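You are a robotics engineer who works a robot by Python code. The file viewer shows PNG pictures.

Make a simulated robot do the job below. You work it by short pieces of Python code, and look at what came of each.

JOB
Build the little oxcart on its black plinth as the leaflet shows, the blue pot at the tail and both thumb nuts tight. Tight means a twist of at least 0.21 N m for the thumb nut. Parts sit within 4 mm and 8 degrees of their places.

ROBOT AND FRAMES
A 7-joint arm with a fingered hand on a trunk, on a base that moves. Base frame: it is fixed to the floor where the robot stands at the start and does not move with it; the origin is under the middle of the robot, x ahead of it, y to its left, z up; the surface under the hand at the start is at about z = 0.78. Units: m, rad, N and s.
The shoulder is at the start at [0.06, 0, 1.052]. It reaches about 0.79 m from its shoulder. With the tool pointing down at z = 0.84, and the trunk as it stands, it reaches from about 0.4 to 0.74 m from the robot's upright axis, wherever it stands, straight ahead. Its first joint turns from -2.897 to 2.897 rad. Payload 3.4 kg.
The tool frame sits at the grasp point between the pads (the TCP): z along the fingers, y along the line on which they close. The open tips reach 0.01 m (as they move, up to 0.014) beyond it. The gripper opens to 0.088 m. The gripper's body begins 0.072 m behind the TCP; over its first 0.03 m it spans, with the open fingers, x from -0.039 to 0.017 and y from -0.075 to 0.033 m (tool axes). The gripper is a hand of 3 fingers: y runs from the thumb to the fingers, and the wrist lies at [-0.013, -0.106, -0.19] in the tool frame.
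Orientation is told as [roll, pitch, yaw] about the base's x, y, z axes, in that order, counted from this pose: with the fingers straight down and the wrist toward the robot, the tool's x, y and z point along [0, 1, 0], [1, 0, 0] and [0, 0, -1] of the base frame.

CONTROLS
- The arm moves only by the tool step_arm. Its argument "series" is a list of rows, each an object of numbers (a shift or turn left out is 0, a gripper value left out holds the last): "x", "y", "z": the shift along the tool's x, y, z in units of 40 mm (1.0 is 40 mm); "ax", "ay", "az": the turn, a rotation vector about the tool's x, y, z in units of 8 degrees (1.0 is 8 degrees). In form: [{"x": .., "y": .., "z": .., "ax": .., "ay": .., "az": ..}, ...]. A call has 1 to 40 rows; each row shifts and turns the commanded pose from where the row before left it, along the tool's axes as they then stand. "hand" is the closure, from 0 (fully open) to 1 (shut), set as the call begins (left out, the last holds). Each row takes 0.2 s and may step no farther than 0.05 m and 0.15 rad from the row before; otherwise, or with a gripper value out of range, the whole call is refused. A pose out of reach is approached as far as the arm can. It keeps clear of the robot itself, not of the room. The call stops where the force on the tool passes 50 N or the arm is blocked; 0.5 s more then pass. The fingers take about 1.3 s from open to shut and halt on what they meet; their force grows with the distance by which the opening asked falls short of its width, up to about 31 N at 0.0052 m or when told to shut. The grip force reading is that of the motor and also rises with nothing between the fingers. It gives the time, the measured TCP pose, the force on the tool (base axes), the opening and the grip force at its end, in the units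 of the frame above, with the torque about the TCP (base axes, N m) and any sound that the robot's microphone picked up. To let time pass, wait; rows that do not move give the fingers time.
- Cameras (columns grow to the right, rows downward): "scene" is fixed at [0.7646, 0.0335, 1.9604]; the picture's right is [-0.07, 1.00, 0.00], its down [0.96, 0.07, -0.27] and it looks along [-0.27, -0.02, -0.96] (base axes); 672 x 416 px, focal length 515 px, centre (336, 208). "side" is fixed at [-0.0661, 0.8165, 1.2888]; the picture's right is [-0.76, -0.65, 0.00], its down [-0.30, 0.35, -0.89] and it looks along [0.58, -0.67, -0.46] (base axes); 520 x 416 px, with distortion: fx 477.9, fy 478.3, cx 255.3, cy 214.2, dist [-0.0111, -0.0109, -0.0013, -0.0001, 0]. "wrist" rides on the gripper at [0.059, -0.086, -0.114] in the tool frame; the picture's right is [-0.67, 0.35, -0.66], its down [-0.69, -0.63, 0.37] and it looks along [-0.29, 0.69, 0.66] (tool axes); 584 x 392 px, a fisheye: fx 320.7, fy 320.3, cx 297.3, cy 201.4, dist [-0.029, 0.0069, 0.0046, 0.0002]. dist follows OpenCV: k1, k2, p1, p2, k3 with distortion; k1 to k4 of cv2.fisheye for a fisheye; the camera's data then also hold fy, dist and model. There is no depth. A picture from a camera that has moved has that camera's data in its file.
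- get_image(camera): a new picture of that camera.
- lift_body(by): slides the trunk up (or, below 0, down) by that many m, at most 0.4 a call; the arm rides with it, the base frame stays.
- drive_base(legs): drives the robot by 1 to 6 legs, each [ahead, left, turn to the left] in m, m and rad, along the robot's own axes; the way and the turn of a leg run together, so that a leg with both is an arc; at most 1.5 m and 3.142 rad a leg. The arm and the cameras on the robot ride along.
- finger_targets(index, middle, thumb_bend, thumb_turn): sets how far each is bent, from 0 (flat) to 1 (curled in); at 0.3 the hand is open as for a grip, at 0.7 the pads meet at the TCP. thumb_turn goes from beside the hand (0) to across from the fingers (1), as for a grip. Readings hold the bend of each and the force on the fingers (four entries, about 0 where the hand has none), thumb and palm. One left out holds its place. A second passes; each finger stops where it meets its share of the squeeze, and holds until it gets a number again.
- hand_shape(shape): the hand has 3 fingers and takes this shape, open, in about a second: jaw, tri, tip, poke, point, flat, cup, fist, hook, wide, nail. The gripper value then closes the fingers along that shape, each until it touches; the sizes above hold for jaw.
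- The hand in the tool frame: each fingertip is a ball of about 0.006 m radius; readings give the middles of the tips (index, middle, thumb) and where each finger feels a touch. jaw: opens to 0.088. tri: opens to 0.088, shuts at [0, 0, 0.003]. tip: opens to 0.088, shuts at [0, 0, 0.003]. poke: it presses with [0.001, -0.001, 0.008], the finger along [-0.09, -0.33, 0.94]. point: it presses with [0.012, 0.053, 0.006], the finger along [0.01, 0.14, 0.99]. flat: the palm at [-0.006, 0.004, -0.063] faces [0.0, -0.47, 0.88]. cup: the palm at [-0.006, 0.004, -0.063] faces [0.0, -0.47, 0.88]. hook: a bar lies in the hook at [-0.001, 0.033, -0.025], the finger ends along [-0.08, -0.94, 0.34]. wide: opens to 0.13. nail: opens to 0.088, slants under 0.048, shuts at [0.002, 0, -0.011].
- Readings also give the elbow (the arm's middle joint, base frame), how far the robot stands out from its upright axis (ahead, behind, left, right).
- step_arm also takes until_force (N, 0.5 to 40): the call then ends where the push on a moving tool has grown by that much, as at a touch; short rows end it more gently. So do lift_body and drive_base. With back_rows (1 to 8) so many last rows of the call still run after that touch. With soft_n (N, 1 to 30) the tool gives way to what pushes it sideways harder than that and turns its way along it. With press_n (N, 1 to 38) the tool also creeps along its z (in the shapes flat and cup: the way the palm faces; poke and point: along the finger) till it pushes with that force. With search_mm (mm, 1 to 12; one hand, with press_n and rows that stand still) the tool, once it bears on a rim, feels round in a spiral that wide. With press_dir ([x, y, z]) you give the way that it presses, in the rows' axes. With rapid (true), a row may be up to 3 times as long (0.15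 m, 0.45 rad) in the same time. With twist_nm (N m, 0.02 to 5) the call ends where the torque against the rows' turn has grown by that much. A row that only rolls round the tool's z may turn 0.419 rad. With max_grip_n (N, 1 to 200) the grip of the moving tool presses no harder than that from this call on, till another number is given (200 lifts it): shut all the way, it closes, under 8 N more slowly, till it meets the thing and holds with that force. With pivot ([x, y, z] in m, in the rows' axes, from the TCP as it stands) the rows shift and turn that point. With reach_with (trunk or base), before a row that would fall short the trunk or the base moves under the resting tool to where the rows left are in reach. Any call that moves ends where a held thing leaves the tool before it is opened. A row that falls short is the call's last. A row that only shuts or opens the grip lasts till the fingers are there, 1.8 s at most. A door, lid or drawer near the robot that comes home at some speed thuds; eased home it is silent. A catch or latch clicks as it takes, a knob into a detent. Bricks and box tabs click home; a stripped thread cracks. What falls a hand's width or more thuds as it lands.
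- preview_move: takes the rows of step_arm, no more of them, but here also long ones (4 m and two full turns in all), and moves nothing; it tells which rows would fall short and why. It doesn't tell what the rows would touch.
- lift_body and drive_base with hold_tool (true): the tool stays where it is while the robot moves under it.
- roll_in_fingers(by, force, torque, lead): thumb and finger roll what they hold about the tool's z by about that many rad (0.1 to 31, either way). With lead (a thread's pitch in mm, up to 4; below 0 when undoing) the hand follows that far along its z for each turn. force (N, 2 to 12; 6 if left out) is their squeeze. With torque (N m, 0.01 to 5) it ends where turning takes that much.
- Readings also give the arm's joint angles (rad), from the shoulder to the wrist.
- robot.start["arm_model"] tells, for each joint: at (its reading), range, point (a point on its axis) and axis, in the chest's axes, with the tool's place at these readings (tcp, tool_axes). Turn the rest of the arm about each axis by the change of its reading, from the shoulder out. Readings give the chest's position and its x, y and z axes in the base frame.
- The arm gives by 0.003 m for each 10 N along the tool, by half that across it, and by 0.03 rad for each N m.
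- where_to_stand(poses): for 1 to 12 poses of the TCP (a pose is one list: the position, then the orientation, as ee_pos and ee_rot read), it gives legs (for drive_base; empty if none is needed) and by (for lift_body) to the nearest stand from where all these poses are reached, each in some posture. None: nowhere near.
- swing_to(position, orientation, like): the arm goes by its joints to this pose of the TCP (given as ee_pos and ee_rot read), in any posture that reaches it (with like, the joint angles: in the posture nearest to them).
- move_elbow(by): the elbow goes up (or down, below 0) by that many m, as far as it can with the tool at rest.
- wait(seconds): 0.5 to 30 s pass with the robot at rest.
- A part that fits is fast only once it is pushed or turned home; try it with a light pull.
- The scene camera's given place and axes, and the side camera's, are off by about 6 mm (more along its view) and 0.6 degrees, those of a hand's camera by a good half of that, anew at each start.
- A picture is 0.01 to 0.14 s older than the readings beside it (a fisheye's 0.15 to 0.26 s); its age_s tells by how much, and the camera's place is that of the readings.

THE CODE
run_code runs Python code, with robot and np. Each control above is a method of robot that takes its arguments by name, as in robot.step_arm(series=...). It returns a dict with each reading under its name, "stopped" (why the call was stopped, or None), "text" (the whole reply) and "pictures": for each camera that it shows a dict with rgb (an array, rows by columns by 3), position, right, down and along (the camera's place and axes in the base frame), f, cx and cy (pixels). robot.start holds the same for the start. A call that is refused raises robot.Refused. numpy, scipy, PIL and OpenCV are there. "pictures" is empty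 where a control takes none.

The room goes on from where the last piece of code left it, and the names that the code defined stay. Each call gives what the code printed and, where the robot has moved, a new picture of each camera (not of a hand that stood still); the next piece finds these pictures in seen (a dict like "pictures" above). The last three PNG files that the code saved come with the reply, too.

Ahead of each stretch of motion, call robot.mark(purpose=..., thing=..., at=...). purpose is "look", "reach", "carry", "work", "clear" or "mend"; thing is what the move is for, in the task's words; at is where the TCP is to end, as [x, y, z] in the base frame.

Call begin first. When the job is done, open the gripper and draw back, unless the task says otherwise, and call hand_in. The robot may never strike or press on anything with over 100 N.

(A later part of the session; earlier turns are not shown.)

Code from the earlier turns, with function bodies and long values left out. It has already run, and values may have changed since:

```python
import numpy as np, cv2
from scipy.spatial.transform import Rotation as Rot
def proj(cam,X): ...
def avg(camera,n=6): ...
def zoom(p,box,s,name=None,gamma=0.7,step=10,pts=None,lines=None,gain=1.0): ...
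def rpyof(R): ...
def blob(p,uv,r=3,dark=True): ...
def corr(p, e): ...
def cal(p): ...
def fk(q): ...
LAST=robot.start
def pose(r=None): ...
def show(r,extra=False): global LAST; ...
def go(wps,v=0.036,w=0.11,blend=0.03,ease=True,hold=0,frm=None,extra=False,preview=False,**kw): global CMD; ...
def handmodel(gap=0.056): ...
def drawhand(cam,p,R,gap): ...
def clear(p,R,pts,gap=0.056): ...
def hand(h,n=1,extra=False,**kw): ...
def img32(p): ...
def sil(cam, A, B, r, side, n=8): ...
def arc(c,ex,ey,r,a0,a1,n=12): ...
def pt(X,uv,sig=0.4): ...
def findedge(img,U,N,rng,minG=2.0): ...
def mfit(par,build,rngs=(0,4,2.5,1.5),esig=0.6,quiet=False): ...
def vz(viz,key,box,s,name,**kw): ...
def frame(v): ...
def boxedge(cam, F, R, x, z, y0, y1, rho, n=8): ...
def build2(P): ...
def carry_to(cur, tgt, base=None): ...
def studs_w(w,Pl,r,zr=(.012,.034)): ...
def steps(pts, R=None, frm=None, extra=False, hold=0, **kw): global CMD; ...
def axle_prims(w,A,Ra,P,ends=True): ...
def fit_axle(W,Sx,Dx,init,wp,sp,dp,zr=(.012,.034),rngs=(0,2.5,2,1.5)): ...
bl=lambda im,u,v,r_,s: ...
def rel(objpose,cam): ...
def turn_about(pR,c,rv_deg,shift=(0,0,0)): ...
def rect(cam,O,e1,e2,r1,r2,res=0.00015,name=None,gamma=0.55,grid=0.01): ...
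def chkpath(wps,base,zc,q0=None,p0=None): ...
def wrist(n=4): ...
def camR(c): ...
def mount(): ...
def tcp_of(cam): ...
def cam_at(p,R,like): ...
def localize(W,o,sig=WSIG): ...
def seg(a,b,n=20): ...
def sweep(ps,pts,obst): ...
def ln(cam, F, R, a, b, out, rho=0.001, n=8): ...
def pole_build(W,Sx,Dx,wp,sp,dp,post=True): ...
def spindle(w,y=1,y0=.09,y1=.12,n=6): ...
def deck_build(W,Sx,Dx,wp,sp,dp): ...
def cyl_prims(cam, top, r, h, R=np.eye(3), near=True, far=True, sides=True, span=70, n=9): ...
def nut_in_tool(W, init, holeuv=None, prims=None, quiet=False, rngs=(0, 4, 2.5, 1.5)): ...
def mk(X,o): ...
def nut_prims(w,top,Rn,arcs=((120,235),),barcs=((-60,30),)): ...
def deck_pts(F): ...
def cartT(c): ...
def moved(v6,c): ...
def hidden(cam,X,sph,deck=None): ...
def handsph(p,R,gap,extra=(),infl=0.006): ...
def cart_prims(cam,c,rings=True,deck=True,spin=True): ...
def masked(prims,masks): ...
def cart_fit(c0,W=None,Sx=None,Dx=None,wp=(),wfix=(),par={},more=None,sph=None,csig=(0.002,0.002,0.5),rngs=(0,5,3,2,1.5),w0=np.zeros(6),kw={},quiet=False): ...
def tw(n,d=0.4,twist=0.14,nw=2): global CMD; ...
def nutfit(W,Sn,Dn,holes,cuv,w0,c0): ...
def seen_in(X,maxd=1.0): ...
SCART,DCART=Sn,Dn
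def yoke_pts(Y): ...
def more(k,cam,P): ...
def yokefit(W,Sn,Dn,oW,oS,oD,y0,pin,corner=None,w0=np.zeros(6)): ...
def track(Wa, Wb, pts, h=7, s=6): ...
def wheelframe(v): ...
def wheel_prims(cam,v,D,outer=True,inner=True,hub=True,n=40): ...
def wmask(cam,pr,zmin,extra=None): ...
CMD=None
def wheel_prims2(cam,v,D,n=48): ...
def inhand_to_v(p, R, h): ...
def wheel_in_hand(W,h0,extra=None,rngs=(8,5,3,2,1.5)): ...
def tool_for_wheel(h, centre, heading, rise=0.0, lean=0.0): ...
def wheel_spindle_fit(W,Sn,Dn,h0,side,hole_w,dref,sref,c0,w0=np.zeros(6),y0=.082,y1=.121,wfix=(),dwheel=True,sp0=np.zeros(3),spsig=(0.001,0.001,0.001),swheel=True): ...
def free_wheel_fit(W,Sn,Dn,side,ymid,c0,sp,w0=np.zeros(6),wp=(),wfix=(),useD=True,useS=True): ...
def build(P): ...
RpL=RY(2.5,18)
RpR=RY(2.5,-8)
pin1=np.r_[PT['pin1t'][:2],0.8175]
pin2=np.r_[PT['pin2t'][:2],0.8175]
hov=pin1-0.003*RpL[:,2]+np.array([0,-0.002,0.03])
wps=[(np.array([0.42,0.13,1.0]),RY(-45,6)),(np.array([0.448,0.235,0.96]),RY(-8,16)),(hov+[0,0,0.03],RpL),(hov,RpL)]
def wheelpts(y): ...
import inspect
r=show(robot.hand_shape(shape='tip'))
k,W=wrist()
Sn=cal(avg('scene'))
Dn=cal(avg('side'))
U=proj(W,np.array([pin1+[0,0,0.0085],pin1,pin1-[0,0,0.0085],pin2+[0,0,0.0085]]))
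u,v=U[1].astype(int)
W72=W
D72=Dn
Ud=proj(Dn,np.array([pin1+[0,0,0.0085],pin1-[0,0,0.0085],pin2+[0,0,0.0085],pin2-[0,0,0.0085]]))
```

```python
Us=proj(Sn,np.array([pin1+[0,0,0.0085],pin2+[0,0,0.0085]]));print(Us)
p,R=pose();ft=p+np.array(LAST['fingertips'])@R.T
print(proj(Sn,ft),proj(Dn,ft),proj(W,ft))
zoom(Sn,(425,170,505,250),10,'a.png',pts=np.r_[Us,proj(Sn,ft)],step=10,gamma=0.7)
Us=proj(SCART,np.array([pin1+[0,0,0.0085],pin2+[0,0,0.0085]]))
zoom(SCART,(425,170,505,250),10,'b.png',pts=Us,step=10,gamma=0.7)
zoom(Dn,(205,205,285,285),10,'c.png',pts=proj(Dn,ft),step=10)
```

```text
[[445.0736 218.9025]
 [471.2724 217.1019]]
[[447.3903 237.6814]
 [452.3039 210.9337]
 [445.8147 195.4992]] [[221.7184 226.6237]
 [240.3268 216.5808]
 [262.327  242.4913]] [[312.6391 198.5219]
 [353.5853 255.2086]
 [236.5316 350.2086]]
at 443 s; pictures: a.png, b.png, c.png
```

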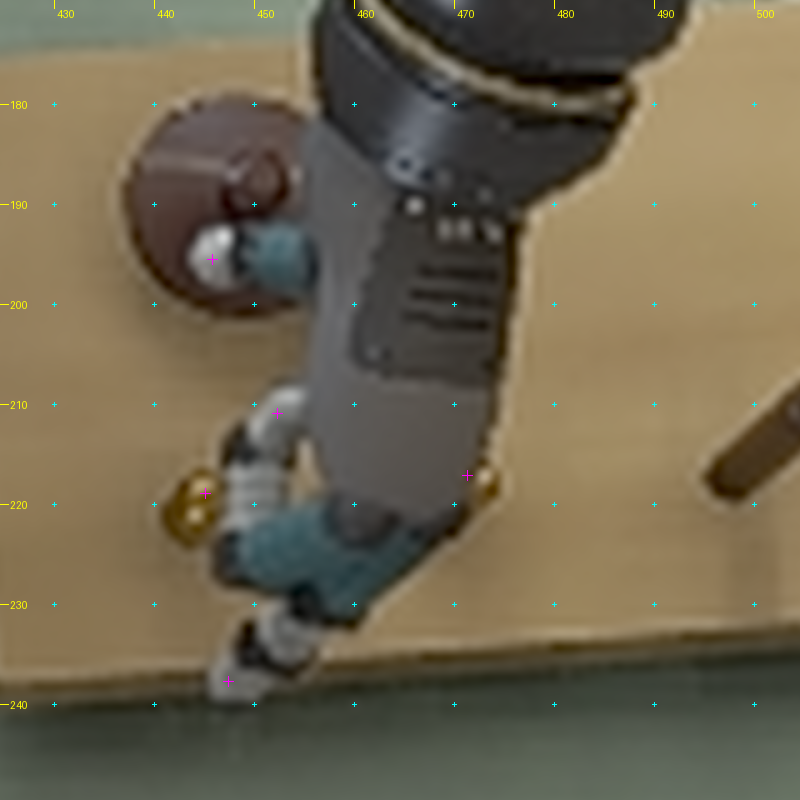

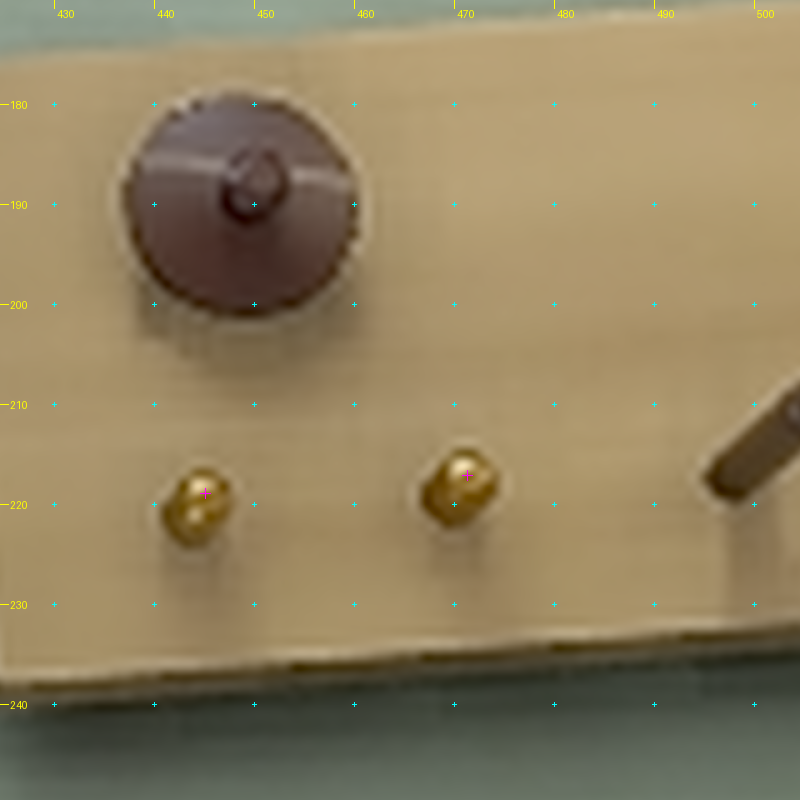

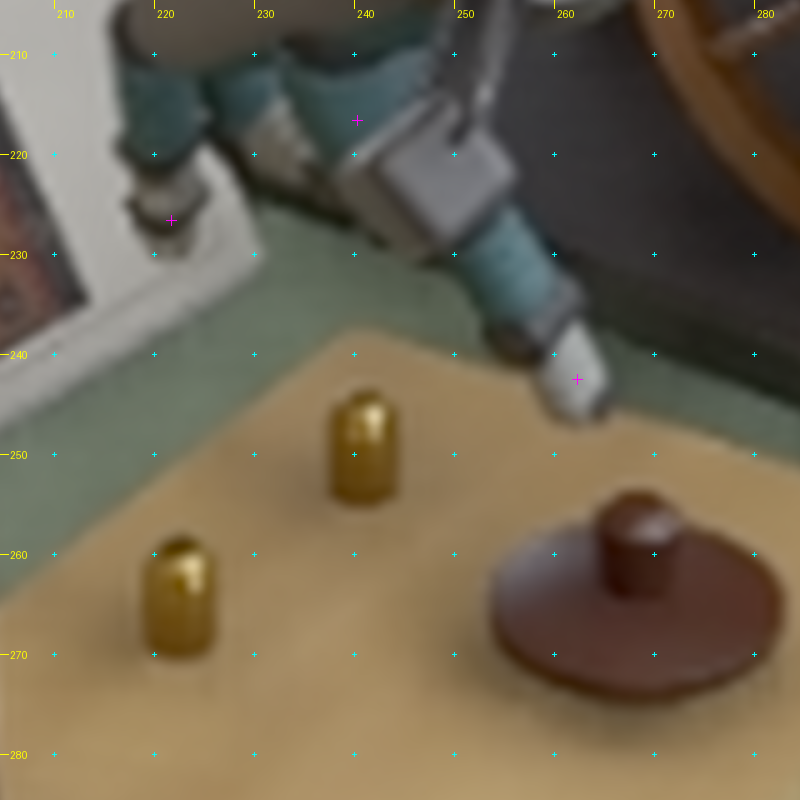

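```python
ez=np.array([0,0,1.]);ex_=np.array([1.,0,0]);ey_=np.array([0,1.,0])
def pin_prims(cam,base,r,h,rt,ht,R=np.eye(3),top=True,bot=True,n=9):
    base=np.array(base,float);u=R[:,2];v=R.T@(cam['position']-base);a=np.degrees(np.arctan2(v[1],v[0]));o=[]
    o+=[sil(cam,base+0.2*h*u,base+0.85*h*u,r,s,4) for s in (1,-1)]
    if bot: o.append(arc(base,R[:,0],R[:,1],r,a-55,a+55,n))
    if top: o.append(arc(base+ht*u,R[:,0],R[:,1],rt,a-100,a+100,n) if cam.get('model')=='fisheye' else arc(base+ht*u,R[:,0],R[:,1],rt,a+150,a+210,3))
    return o
def lid_prims(cam,c,r,a0=-80,a1=80,n=12):
    v=cam['position']-c;a=np.degrees(np.arctan2(v[1],v[0]))
    return [arc(c,ex_,ey_,r,a+a0,a+a1,n)]
def build(P):
    out=[]
    for k,cam in (('W',corr(W72,P['w'])),('S',SCART),('D',D72)):
        pr=[]
        for j in ('p1','p2'):
            pr+=pin_prims(cam,[*P[j],P['z']],P['r']+(0 if k=='W' else P['b'+k]),0.013,P['rt'],P['ht'],top=k!='S')
        if k=='W':
            pr+=[pt([*P['p1'],P['z']+P['ht']],(251.9,263.7),0.5),pt([*P['p2'],P['z']+P['ht']],(177.7,181.0),0.5)]
        sb=np.array([*P['s1'],P['z']])
        pr+=[sil(cam,sb+0.005*ez,sb+(0.028 if k=='W' else 0.05)*ez,P['rs']+(0 if k=='W' else P['b'+k]),s,6) for s in (1,-1)]
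        pr+=lid_prims(cam,sb,P['rs'],-55,55,5)
        out.append((k,cam,pr))
    return out
w0=np.zeros(6)
# start from a rough wrist correction
from scipy.optimize import least_squares
def f0(x):
    c=corr(W72,x*[.002,.002,.002,.003,.003,.003]);return np.r_[(proj(c,np.array([[0.452,0.248,0.827],[0.4434,0.3071,0.827]]))-[[251.9,263.7],[177.7,181.0]]).ravel(),x]
w0=least_squares(f0,np.zeros(6)).x*[.002,.002,.002,.003,.003,.003];print(w0)
P,viz=mfit(dict(w=(w0,np.array([.003,.003,.003,.003,.003,.003])),p1=(pin1[:2],0.003),p2=(pin2[:2],0.003),s1=(np.array([0.4337,0.3712]),0.003),z=(0.809,0.002),r=(0.006,0.001),rt=(0.003,0.001),ht=(0.018,0.002),rs=(0.0055,0.001),bS=(0.,0.0005),bD=(0.,0.0005)),build,rngs=(0,5,3,2,1.5))
pc,Rc=tcp_of(corr(W72,P['w']));print(pc,np.degrees(rpyof(Rc)),(pc-CMD[0])*1000)
vz(viz,'W',(40,20,280,300),4,'a.png');vz(viz,'D',(185,235,255,300),10,'b.png');vz(viz,'S',(430,195,520,235),10,'c.png')
```

```text
[-0.0024 -0.0013 -0.0014  0.0001 -0.0009  0.0004]
W [0.02, 0.08, -0.0, -0.09, -0.03, -0.05, -0.01, 0.06, [0.2, 0.3], [-0.2, 0.2], 0.09, -0.03, 0.04]
S [-0.06, -0.01, 0.03, 0.07, -0.02, -0.03, -0.01, 0.15, -0.07]
D [0.06, 0.05, 0.1, 0.02, 0.1, -0.04, 0.02, -0.01, -0.06, 0.08, -0.06]
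  w [-0.0022 -0.0023 -0.0021 -0.0002 -0.0006  0.0005] +- [0.0005 0.0005 0.0007 0.0027 0.0028 0.0024]
  p1 [0.4529 0.2483] +- [0.0003 0.0004]
  p2 [0.4438 0.3078] +- [0.0003 0.0003]
  s1 [0.4337 0.3723] +- [0.0003 0.0004]
  z 0.8075 +- 0.0003
  r 0.0069 +- 0.0001
  rt 0.0034 +- 0.0001
  ht 0.0197 +- 0.0002
  rs 0.0061 +- 0.0001
  bS -0.0001 +- 0.0002
  bD -0.0001 +- 0.0002
[0.4523 0.2509 0.8496] [-18.003   -0.1084   2.5169] [ 0.2902  4.0213 -0.7858]
at 443 s; pictures: a.png, b.png, c.png
```

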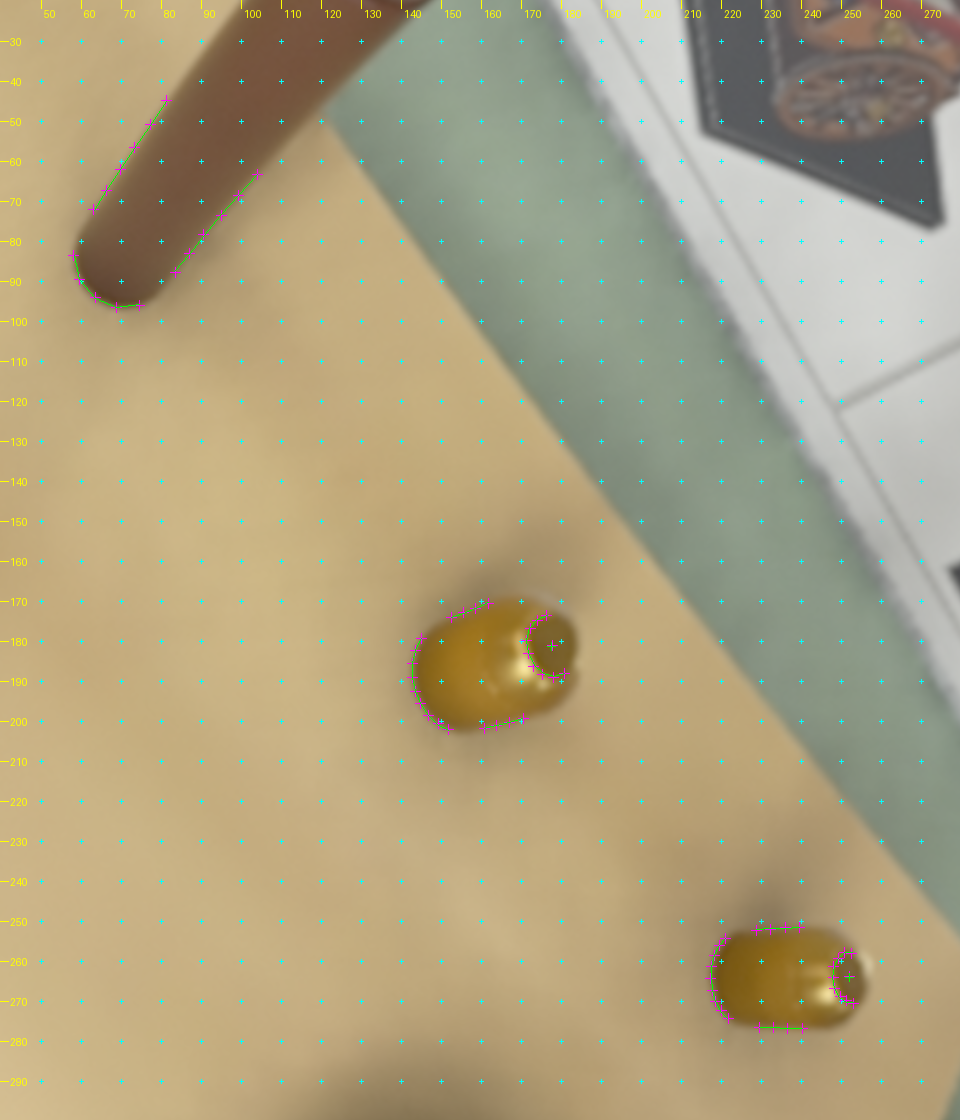

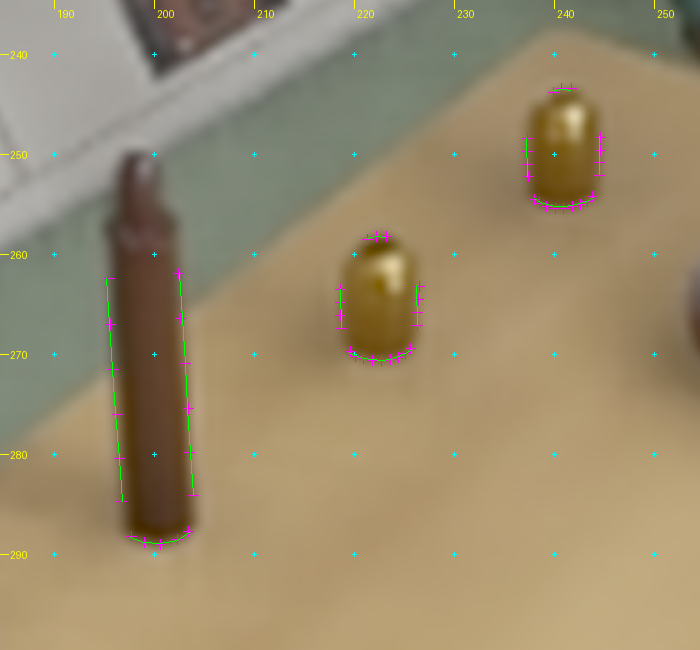

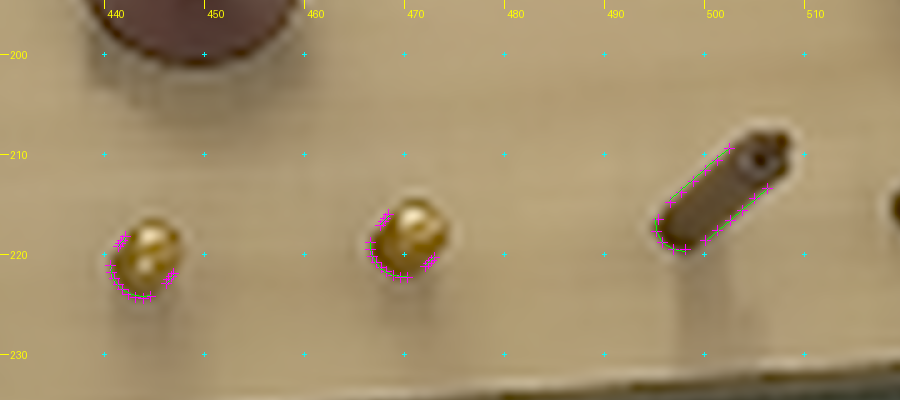

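```python
PINP=dict(P);off=pc-CMD[0]
pin1=np.array([*P['p1'],0.8185]);pin2=np.array([*P['p2'],0.8185]);ZB=0.8075
GT=np.array([0.0004,-0.001,0.003])
tg=pin1-RpL@GT-off;print(tg)
r=go([(tg+[0,0,0.012],RpL),(tg+[0,0,0.003],RpL)],v=0.008,hold=2,hand=0.70,max_grip_n=8)
k,W=wrist();print(k,LAST['fingertips'])
Dn=cal(avg('side'));Sn=cal(avg('scene'))
zoom(W,(200,180,340,320),6,'a.png',step=10);zoom(Dn,(205,205,285,285),10,'b.png',step=10)
```

```text
[0.4536 0.2449 0.8223]
t 447.1 stop None pos [0.4535, 0.2445, 0.825] rpy [-17.99  -0.11   2.46] F [-0.1, -0.2, -0.4] T [0.02, -0.01, 0.01] gap 0.0237 grip 0.1 q [-0.97  0.66 -0.14  1.82 -1.05  0.68  1.58]
  rows 7 err mm [-0.1 -0.4 -0.3] deg [ 0.01 -0.11 -0.04]
W73 [[0.0, 0.0189, 0.0043], [-0.0068, -0.0035, -0.0391], [0.0011, -0.0202, 0.0028]]
at 447 s; pictures: scene, wrist, side, a.png, b.png
```

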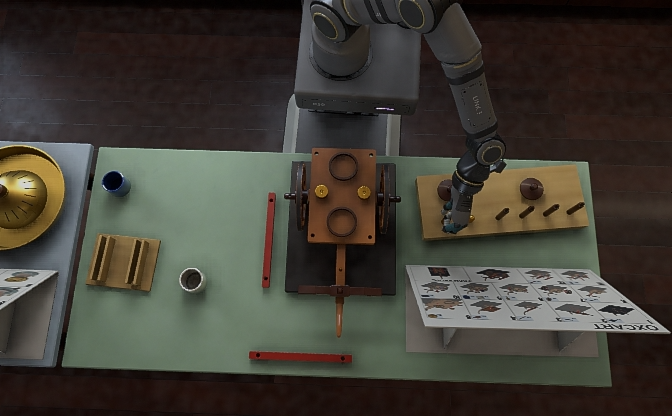

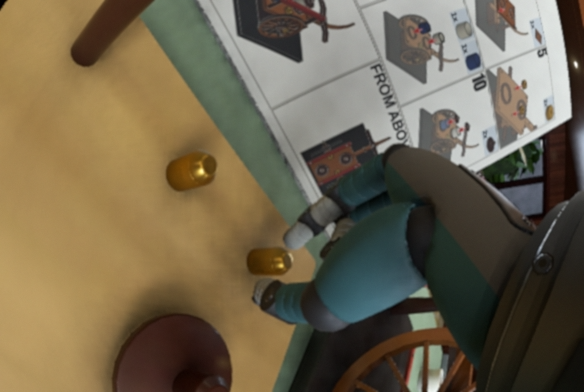

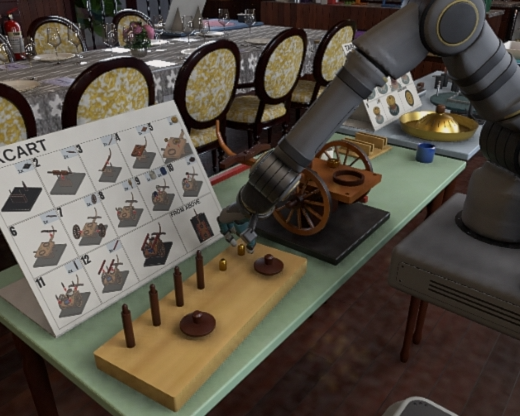

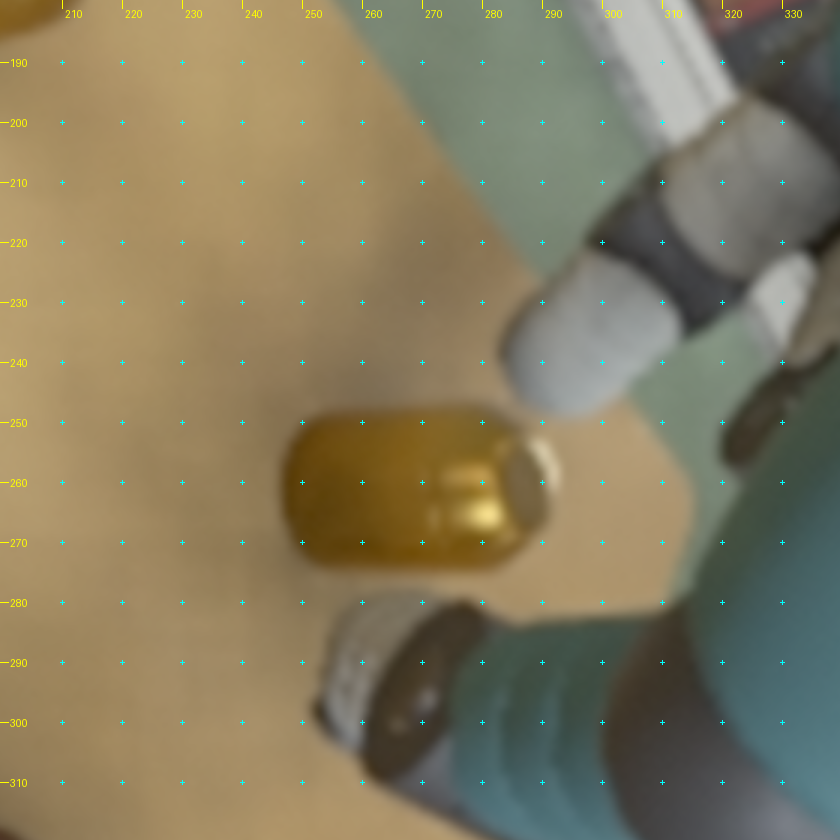

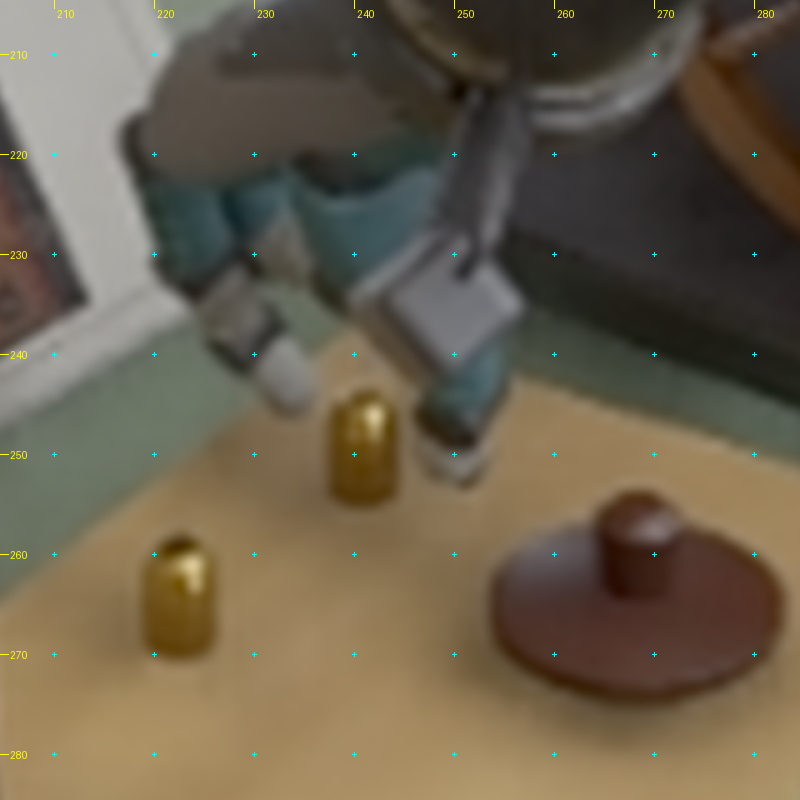

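```python
def board_fit(W,w0,pins=('p1','p2'),stake=True,wp=(),par={},more=None,rngs=(0,5,3,2,1.5)):
    Q=PINP
    def build(P):
        cam=corr(W,P['w']);pr=[]
        for j in pins: pr+=pin_prims(cam,[*Q[j],Q['z']],Q['r'],0.013,Q['rt'],Q['ht'])
        if stake:
            sb=np.array([*Q['s1'],Q['z']])
            pr+=[sil(cam,sb+0.005*ez,sb+0.022*ez,Q['rs'],s,6) for s in (1,-1)]+lid_prims(cam,sb,Q['rs'],-55,55,5)
        pr+=[pt(X,uv,s) for X,uv,s in wp]
        if more: pr+=more(cam,P)
        return [('W',cam,pr)]
    P,viz=mfit(dict(w=(w0,np.array([.002,.002,.002,.002,.002,.002])),**par),build,rngs=rngs)
    P['cam']=corr(W,P['w']);P['p'],P['R']=tcp_of(P['cam']);print('tcp',P['p'],np.degrees(rpyof(P['R'])),'vs cmd',None if CMD is None else np.round((P['p']-CMD[0])*1000,1),'vs read',np.round((P['p']-pose()[0])*1000,1))
    return P,viz
W73=W
P,viz=board_fit(W,PINP['w'])
ft=P['p']+np.array(LAST['fingertips'])@P['R'].T;print(ft,(ft[0]+ft[2])/2-pin1)
print('pin in tool',P['R'].T@(pin1-P['p']))
vz(viz,'W',(60,20,330,320),3,'a.png');zoom(Dn,(205,205,285,285),10,'b.png',step=10,pts=proj(Dn,ft))
t=np.linspace(0,2*np.pi,30)
def ball(cam,c,r):
    d=c-cam['position'];d/=np.linalg.norm(d);a=np.cross(d,ez);a/=np.linalg.norm(a);b=np.cross(d,a);t=np.linspace(0,2*np.pi,30)
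    return proj(cam,c+r*(np.outer(np.cos(t),a)+np.outer(np.sin(t),b)))
zoom(W,(230,200,330,320),7,'c.png',lines=[ball(P['cam'],ft[0],0.0062),ball(P['cam'],ft[2],0.007)],step=10)
```

```text
W [-0.53, 0.0, -0.05, 0.02, -0.11, 0.02, -0.1, -0.15, 0.06, -0.17, -0.07]
  w [-0.0009 -0.0022 -0.0019 -0.0011 -0.0002 -0.0011] +- [0.0002 0.0002 0.0001 0.0016 0.0018 0.0013]
tcp [0.4535 0.248  0.825 ] [-18.0963  -0.0076   2.4542] vs cmd [-0.   3.1 -0.3] vs read [ 0.   3.5 -0. ]
[[0.4725 0.2475 0.8209]
 [0.4498 0.2535 0.8643]
 [0.4334 0.2473 0.822 ]] [ 0.     -0.0009  0.0029]
pin in tool [ 0.0023 -0.0006  0.0061]
at 447 s; pictures: a.png, b.png, c.png
```

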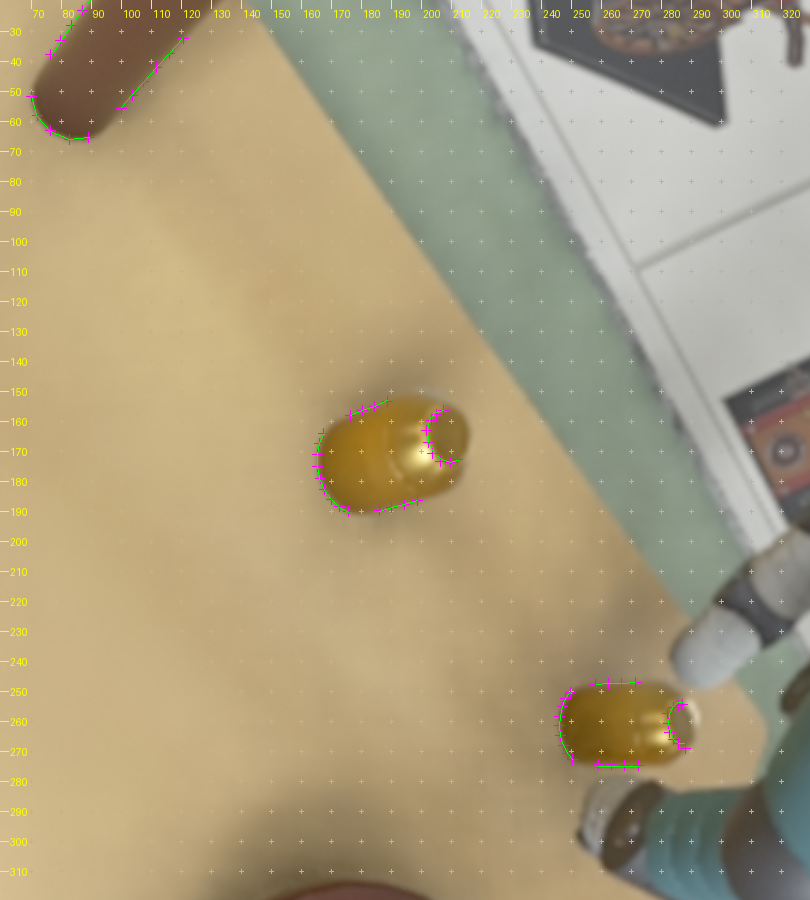

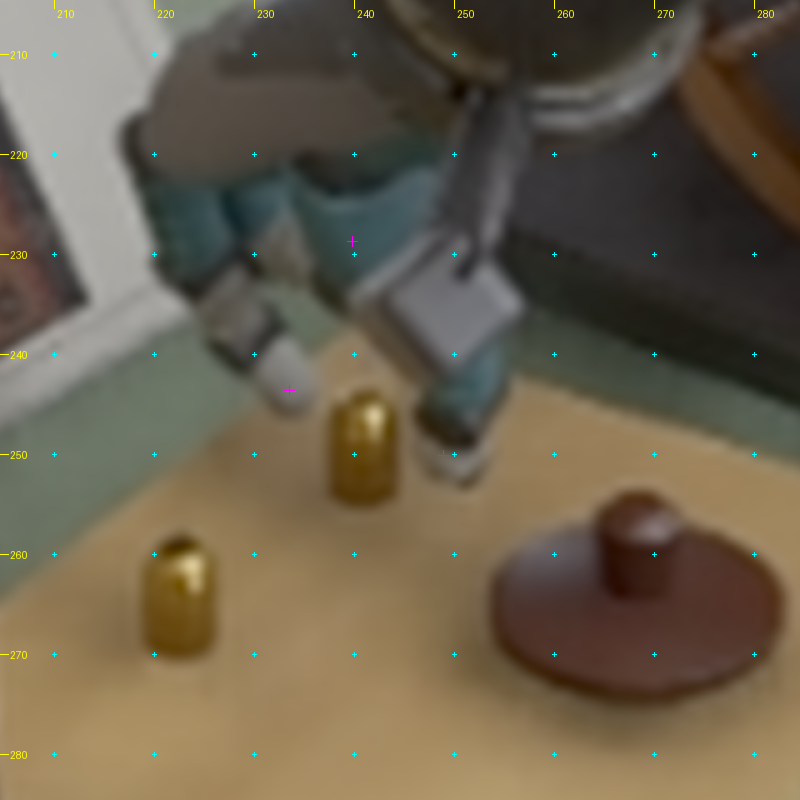

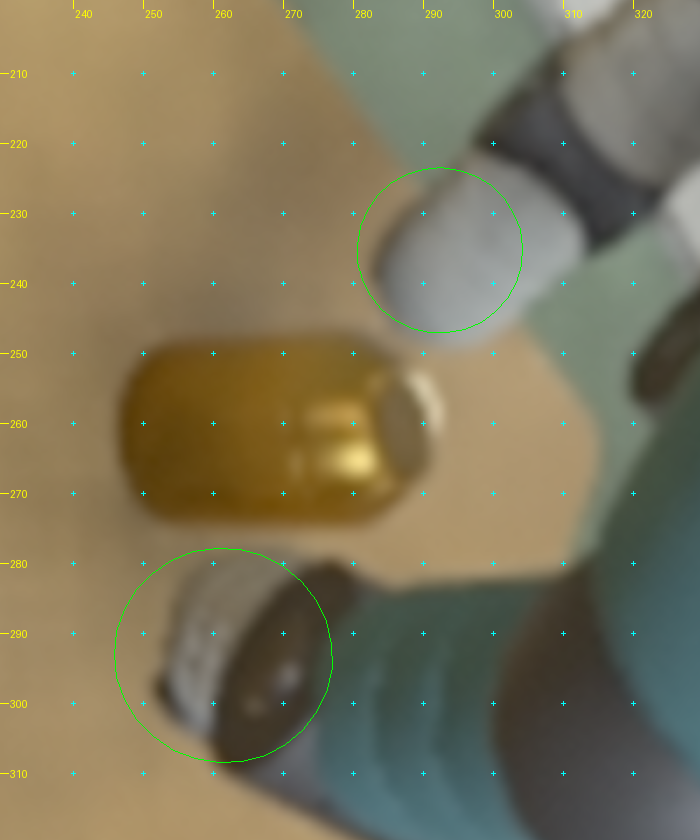

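```python
tg=CMD[0]+np.array([0,0.0013,-0.003])
r=steps([tg],hold=1)
r=hand(1.0,n=2,max_grip_n=8,extra=True)
k,W=wrist();print(k)
Dn=cal(avg('side'))
zoom(W,(200,180,340,320),6,'a.png',step=10);zoom(Dn,(205,205,285,285),10,'b.png',step=10)
```

```text
t 447.8 stop None pos [0.4539, 0.2459, 0.8218] rpy [-17.99  -0.11   2.46] F [-0.1, -0.5, 0.1] T [-0.03, -0.01, -0.02] gap 0.0237 grip 0.0 q [-0.98  0.67 -0.14  1.82 -1.05  0.67  1.58]
  err mm [ 0.3 -0.3 -0.5] ff [0.0, 0.0, 0.0, 0.0, 0.0, 0.0] meanF None
t 449.3 stop None pos [0.4538, 0.2457, 0.8216] rpy [-17.99  -0.11   2.46] F [0.2, 0.5, 0.6] T [0.01, 0.03, 0.01] gap 0.0098 grip 8.3 q [-0.98  0.67 -0.14  1.82 -1.05  0.67  1.59]
time_s: 449.3
ee_pos: [0.4538, 0.2457, 0.8216]
ee_rot: [-0.314, -0.002, 0.043]
contact_force: [0.2, 0.5, 0.6]
mean force: [0.08, -0.3, 0.1]
torque: [0.01, 0.03, 0.01]
finger_gap: 0.0098
grip_force: 8.3
shape: tip
bend: [0.66, 0.97, 0.66, 1.0]
finger forces: [7.4, 0.1, 0.0, 0.1, 6.9, 0.0]
fingertips: [[0.0011, 0.0097, 0.0029], [-0.0064, -0.0032, -0.0446], [-0.0003, -0.0103, 0.0024]]
touch: [[0.0022, 0.0054, 0.0025], -, [0.0017, -0.007, 0.002]]
joint angles: [-0.976, 0.672, -0.14, 1.82, -1.052, 0.674, 1.587]
elbow: [0.1903, 0.1358, 1.2282]
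joints allow a turn about the tool's z of: [1.745, -2.793]
trunk travel left (down, up): [-0.521, 0.069]
robot x, y, heading: [0.0217, -0.0207, -0.001]
stands out: [0.468, 0.253, 0.377, 0.262]
chest position: [0.021, -0.0179, 1.0477]
chest axes: [[1.0, 0.0004, 0.0004], [-0.0004, 1.0, -0.0011], [-0.0004, 0.0011, 1.0]]
W74
at 449 s; pictures: scene, wrist, side, a.png, b.png
```

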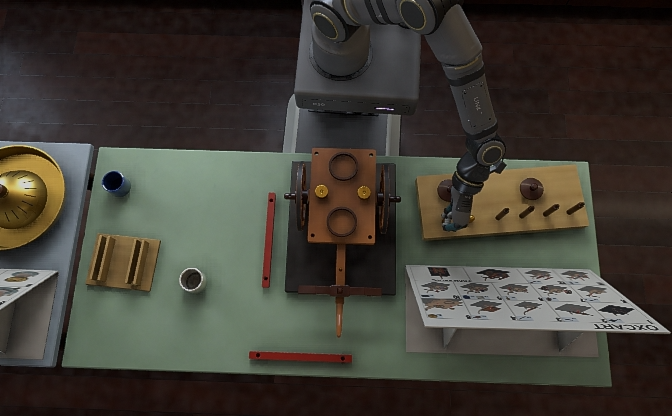

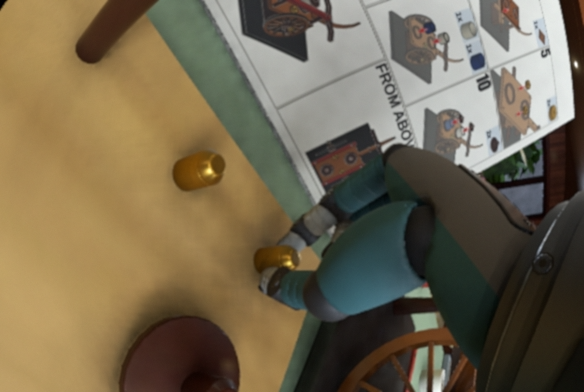

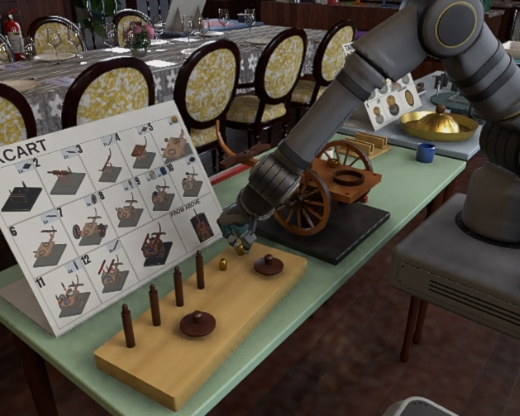

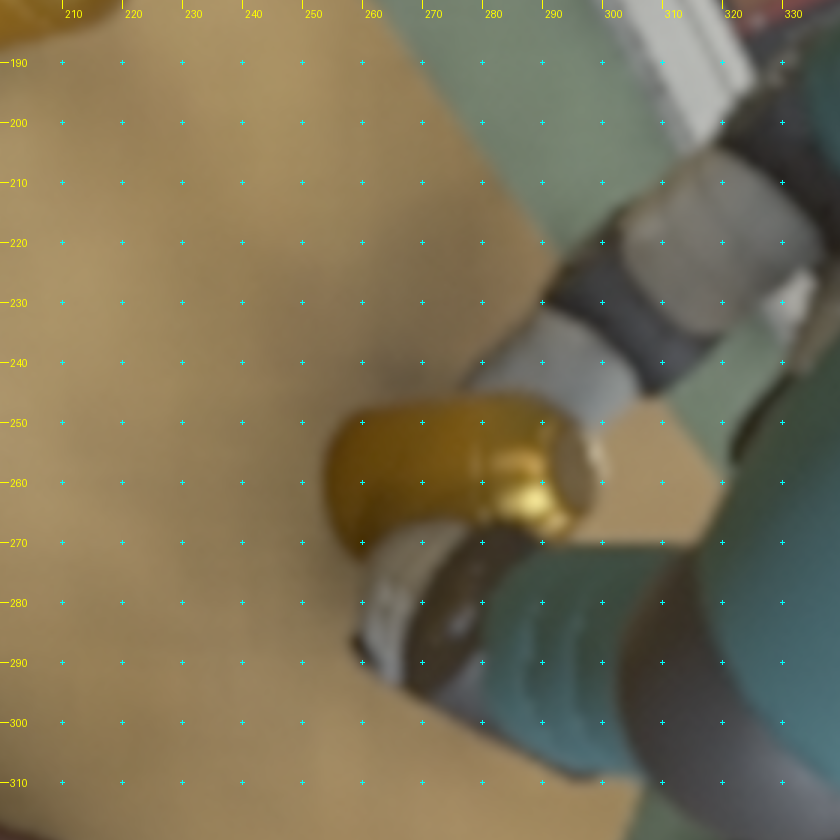

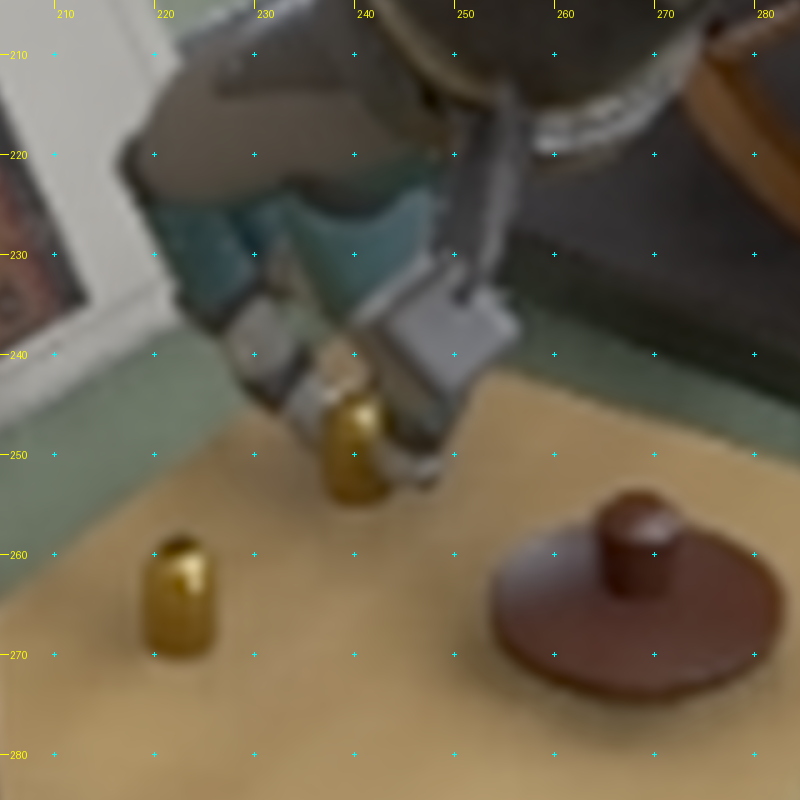

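```python
W74=W
robot.mark(purpose='carry',thing='linchpin',at=[0.429,0.127,0.897])
p0=CMD[0].copy()
r=steps([p0+[0,0,z] for z in (0.003,0.008,0.015,0.023,0.032,0.042)],hold=2)
k,W=wrist();print(k,LAST['fingertips'],LAST['touch'])
Dn=cal(avg('side'))
zoom(W,(200,200,330,320),7,'a.png',step=10);zoom(Dn,(205,195,285,275),10,'b.png',step=10)
```

```text
t 451.2 stop None pos [0.4539, 0.2468, 0.8653] rpy [-17.99  -0.06   2.46] F [-0.4, 0.3, -0.6] T [0.0, -0.02, 0.0] gap 0.0097 grip 7.9 q [-0.95  0.56 -0.11  1.83 -0.98  0.74  1.46]
  err mm [0.3 0.6 1. ] ff [7.3, 0.0, 0.0, 0.1, 6.8, 0.0] meanF [-0.01, -0.44, -0.4]
W75 [[0.0011, 0.0097, 0.0029], [-0.0072, -0.002, -0.0496], [-0.0003, -0.0103, 0.0024]] [[0.0017, 0.0062, 0.0035], None, [0.0019, -0.0076, 0.0015]]
at 451 s; pictures: scene, wrist, side, a.png, b.png
```

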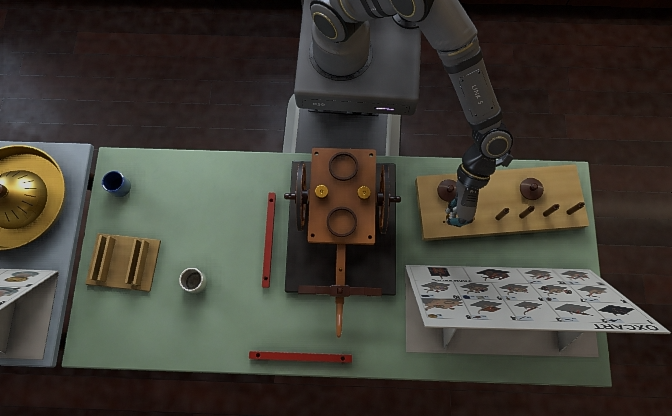

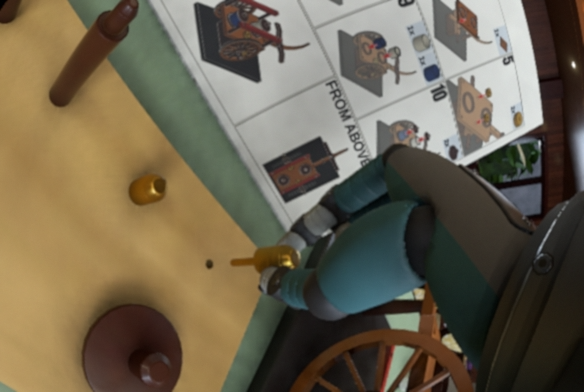

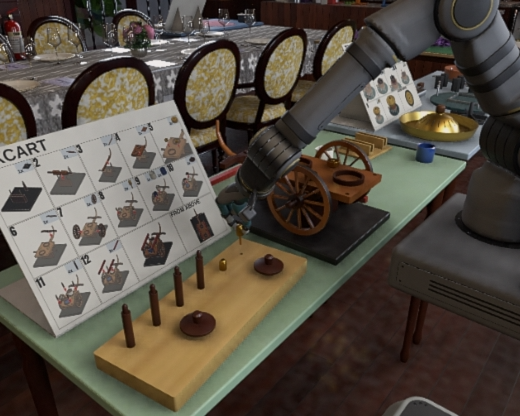

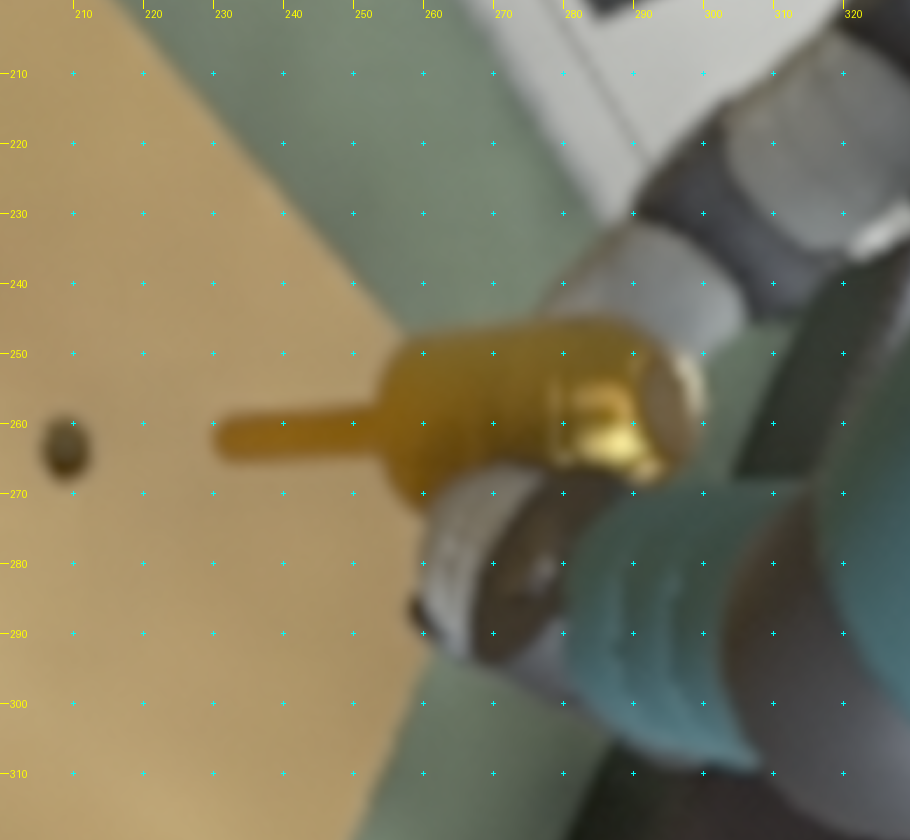

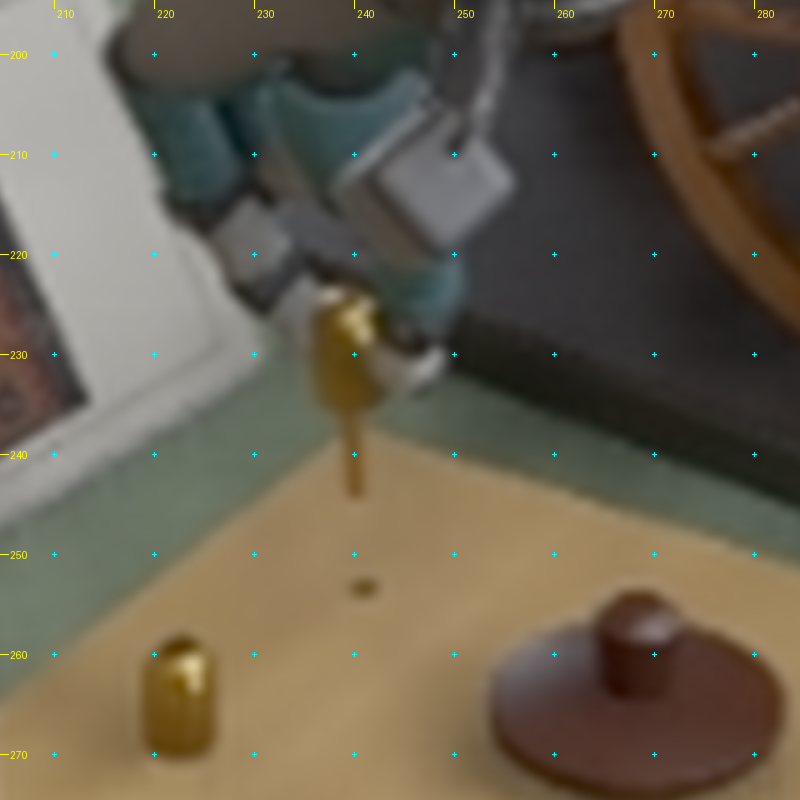

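```python
W75=W;D75=Dn
def tiltR(t): return Rot.from_rotvec(np.radians([t[0],t[1],0])).as_matrix()
def heldpin_prims(cam,b,t,L,rsft,sides=(1,-1),bias=0):
    Q=PINP;Rp=tiltR(t);u=Rp[:,2];b=np.array(b,float);v=Rp.T@(cam['position']-b);a=np.degrees(np.arctan2(v[1],v[0]));o=[]
    o+=[sil(cam,b-0.3*L*u,b-0.88*L*u,rsft+bias,s,6) for s in (1,-1)]
    o+=[sil(cam,b+0.002*u,b+0.012*u,Q['r'],s,5) for s in sides]
    o.append(arc(b-L*u+0.0003*u,Rp[:,0],Rp[:,1],rsft*0.9,a-15,a+15,3))
    if cam.get('model')=='fisheye':
        o+=[arc(b,Rp[:,0],Rp[:,1],Q['r'],a-60,a-28,4),arc(b,Rp[:,0],Rp[:,1],Q['r'],a+28,a+50,3),arc(b+Q['ht']*u,Rp[:,0],Rp[:,1],Q['rt'],a-100,a+100,9)]
    return o
hb=np.array([*PINP['p1'],ZB])
P,viz=board_fit(W,P['w'],pins=('p2',),wp=[(hb,blob(W,(209,263.5),6),0.3)])
cam=P['cam'];PW=P
b0=pin1+[0.001,0.001,0.0437-0.011]
print([proj(cam,sil(cam,b0,b0+0.01*ez,0.007,s,2)[1]) for s in (1,-1)],[proj(Dn,sil(Dn,b0,b0+0.01*ez,0.007,s,2)[1]) for s in (1,-1)])
```

```text
W [-0.04, -0.04, -0.12, -0.06, -0.08, 0.05, 0.04, [0.2, -0.2]]
  w [-0.0036 -0.0011 -0.0014 -0.0009 -0.0004 -0.0017] +- [0.0003 0.0003 0.0002 0.0017 0.0019 0.0016]
tcp [0.4531 0.2499 0.8631] [-18.0943  -0.0569   2.5379] vs cmd [-0.5  3.7 -1.1] vs read [-0.8  3.1 -2.2]
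[array([[265.843 , 274.383 ],
       [281.9199, 274.4369]]), array([[264.8718, 246.7076],
       [280.8386, 245.7004]])] [array([[243.5956, 233.2486],
       [243.5331, 228.5469]]), array([[236.0515, 233.3892],
       [235.9491, 228.6859]])]
at 451 s; pictures: none, as the robot has not moved
```

```python
def build(P):
    return [('W',cam,heldpin_prims(cam,P['b'],P['t'],P['L'],P['rsft'],sides=(-1,))),('D',D75,heldpin_prims(D75,P['b']+P['db'],P['t'],P['L'],P['rsft'],sides=(-1,),bias=P['bD']))]
PP,viz=mfit(dict(b=(np.array([0.4535,0.2495,ZB+0.0415]),0.002),t=(np.array([-1.5,2.0]),2.0),L=(0.023,0.003),rsft=(0.002,0.0005),db=(np.zeros(3),0.0003),bD=(0.,0.0003)),build,rngs=(0,4,3,2,1.5))
vz(viz,'W',(220,230,320,290),9,'a.png');vz(viz,'D',(225,215,255,255),18,'b.png')
u=tiltR(PP['t'])[:,2]
print('head base in tool',PW['R'].T@(PP['b']-PW['p']),'grip pt',PW['R'].T@(PP['b']+0.011*u-PW['p']),'axis',PW['R'].T@u,'tip',PW['R'].T@(PP['b']-PP['L']*u-PW['p']))
S75=cal(avg('scene'));zoom(S75,(430,195,480,235),16,'c.png',pts=proj(S75,np.array([PP['b']-PP['L']*u,PP['b'],PP['b']+0.02*u,hb])),gamma=0.7)
```

```text
W [0.02, 0.0, 0.22, 0.13, -0.01, -0.03, 0.21]
D [0.16, 0.2, 0.03, -0.3]
  b [0.4538 0.2496 0.849 ] +- [0.0008 0.0007 0.001 ]
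  t [-1.3703  1.2202] +- [0.841  0.9483]
  L 0.0217 +- 0.0006
  rsft 0.002 +- 0.0001
  db [0.0002 0.0001 0.0001] +- [0.0003 0.0003 0.0003]
  bD -0.0 +- 0.0002
head base in tool [0.0041 0.0006 0.0136] grip pt [0.001  0.0009 0.003 ] axis [-0.2886  0.0233 -0.9572] tip [0.0104 0.0001 0.0343]
at 451 s; pictures: a.png, b.png, c.png
```

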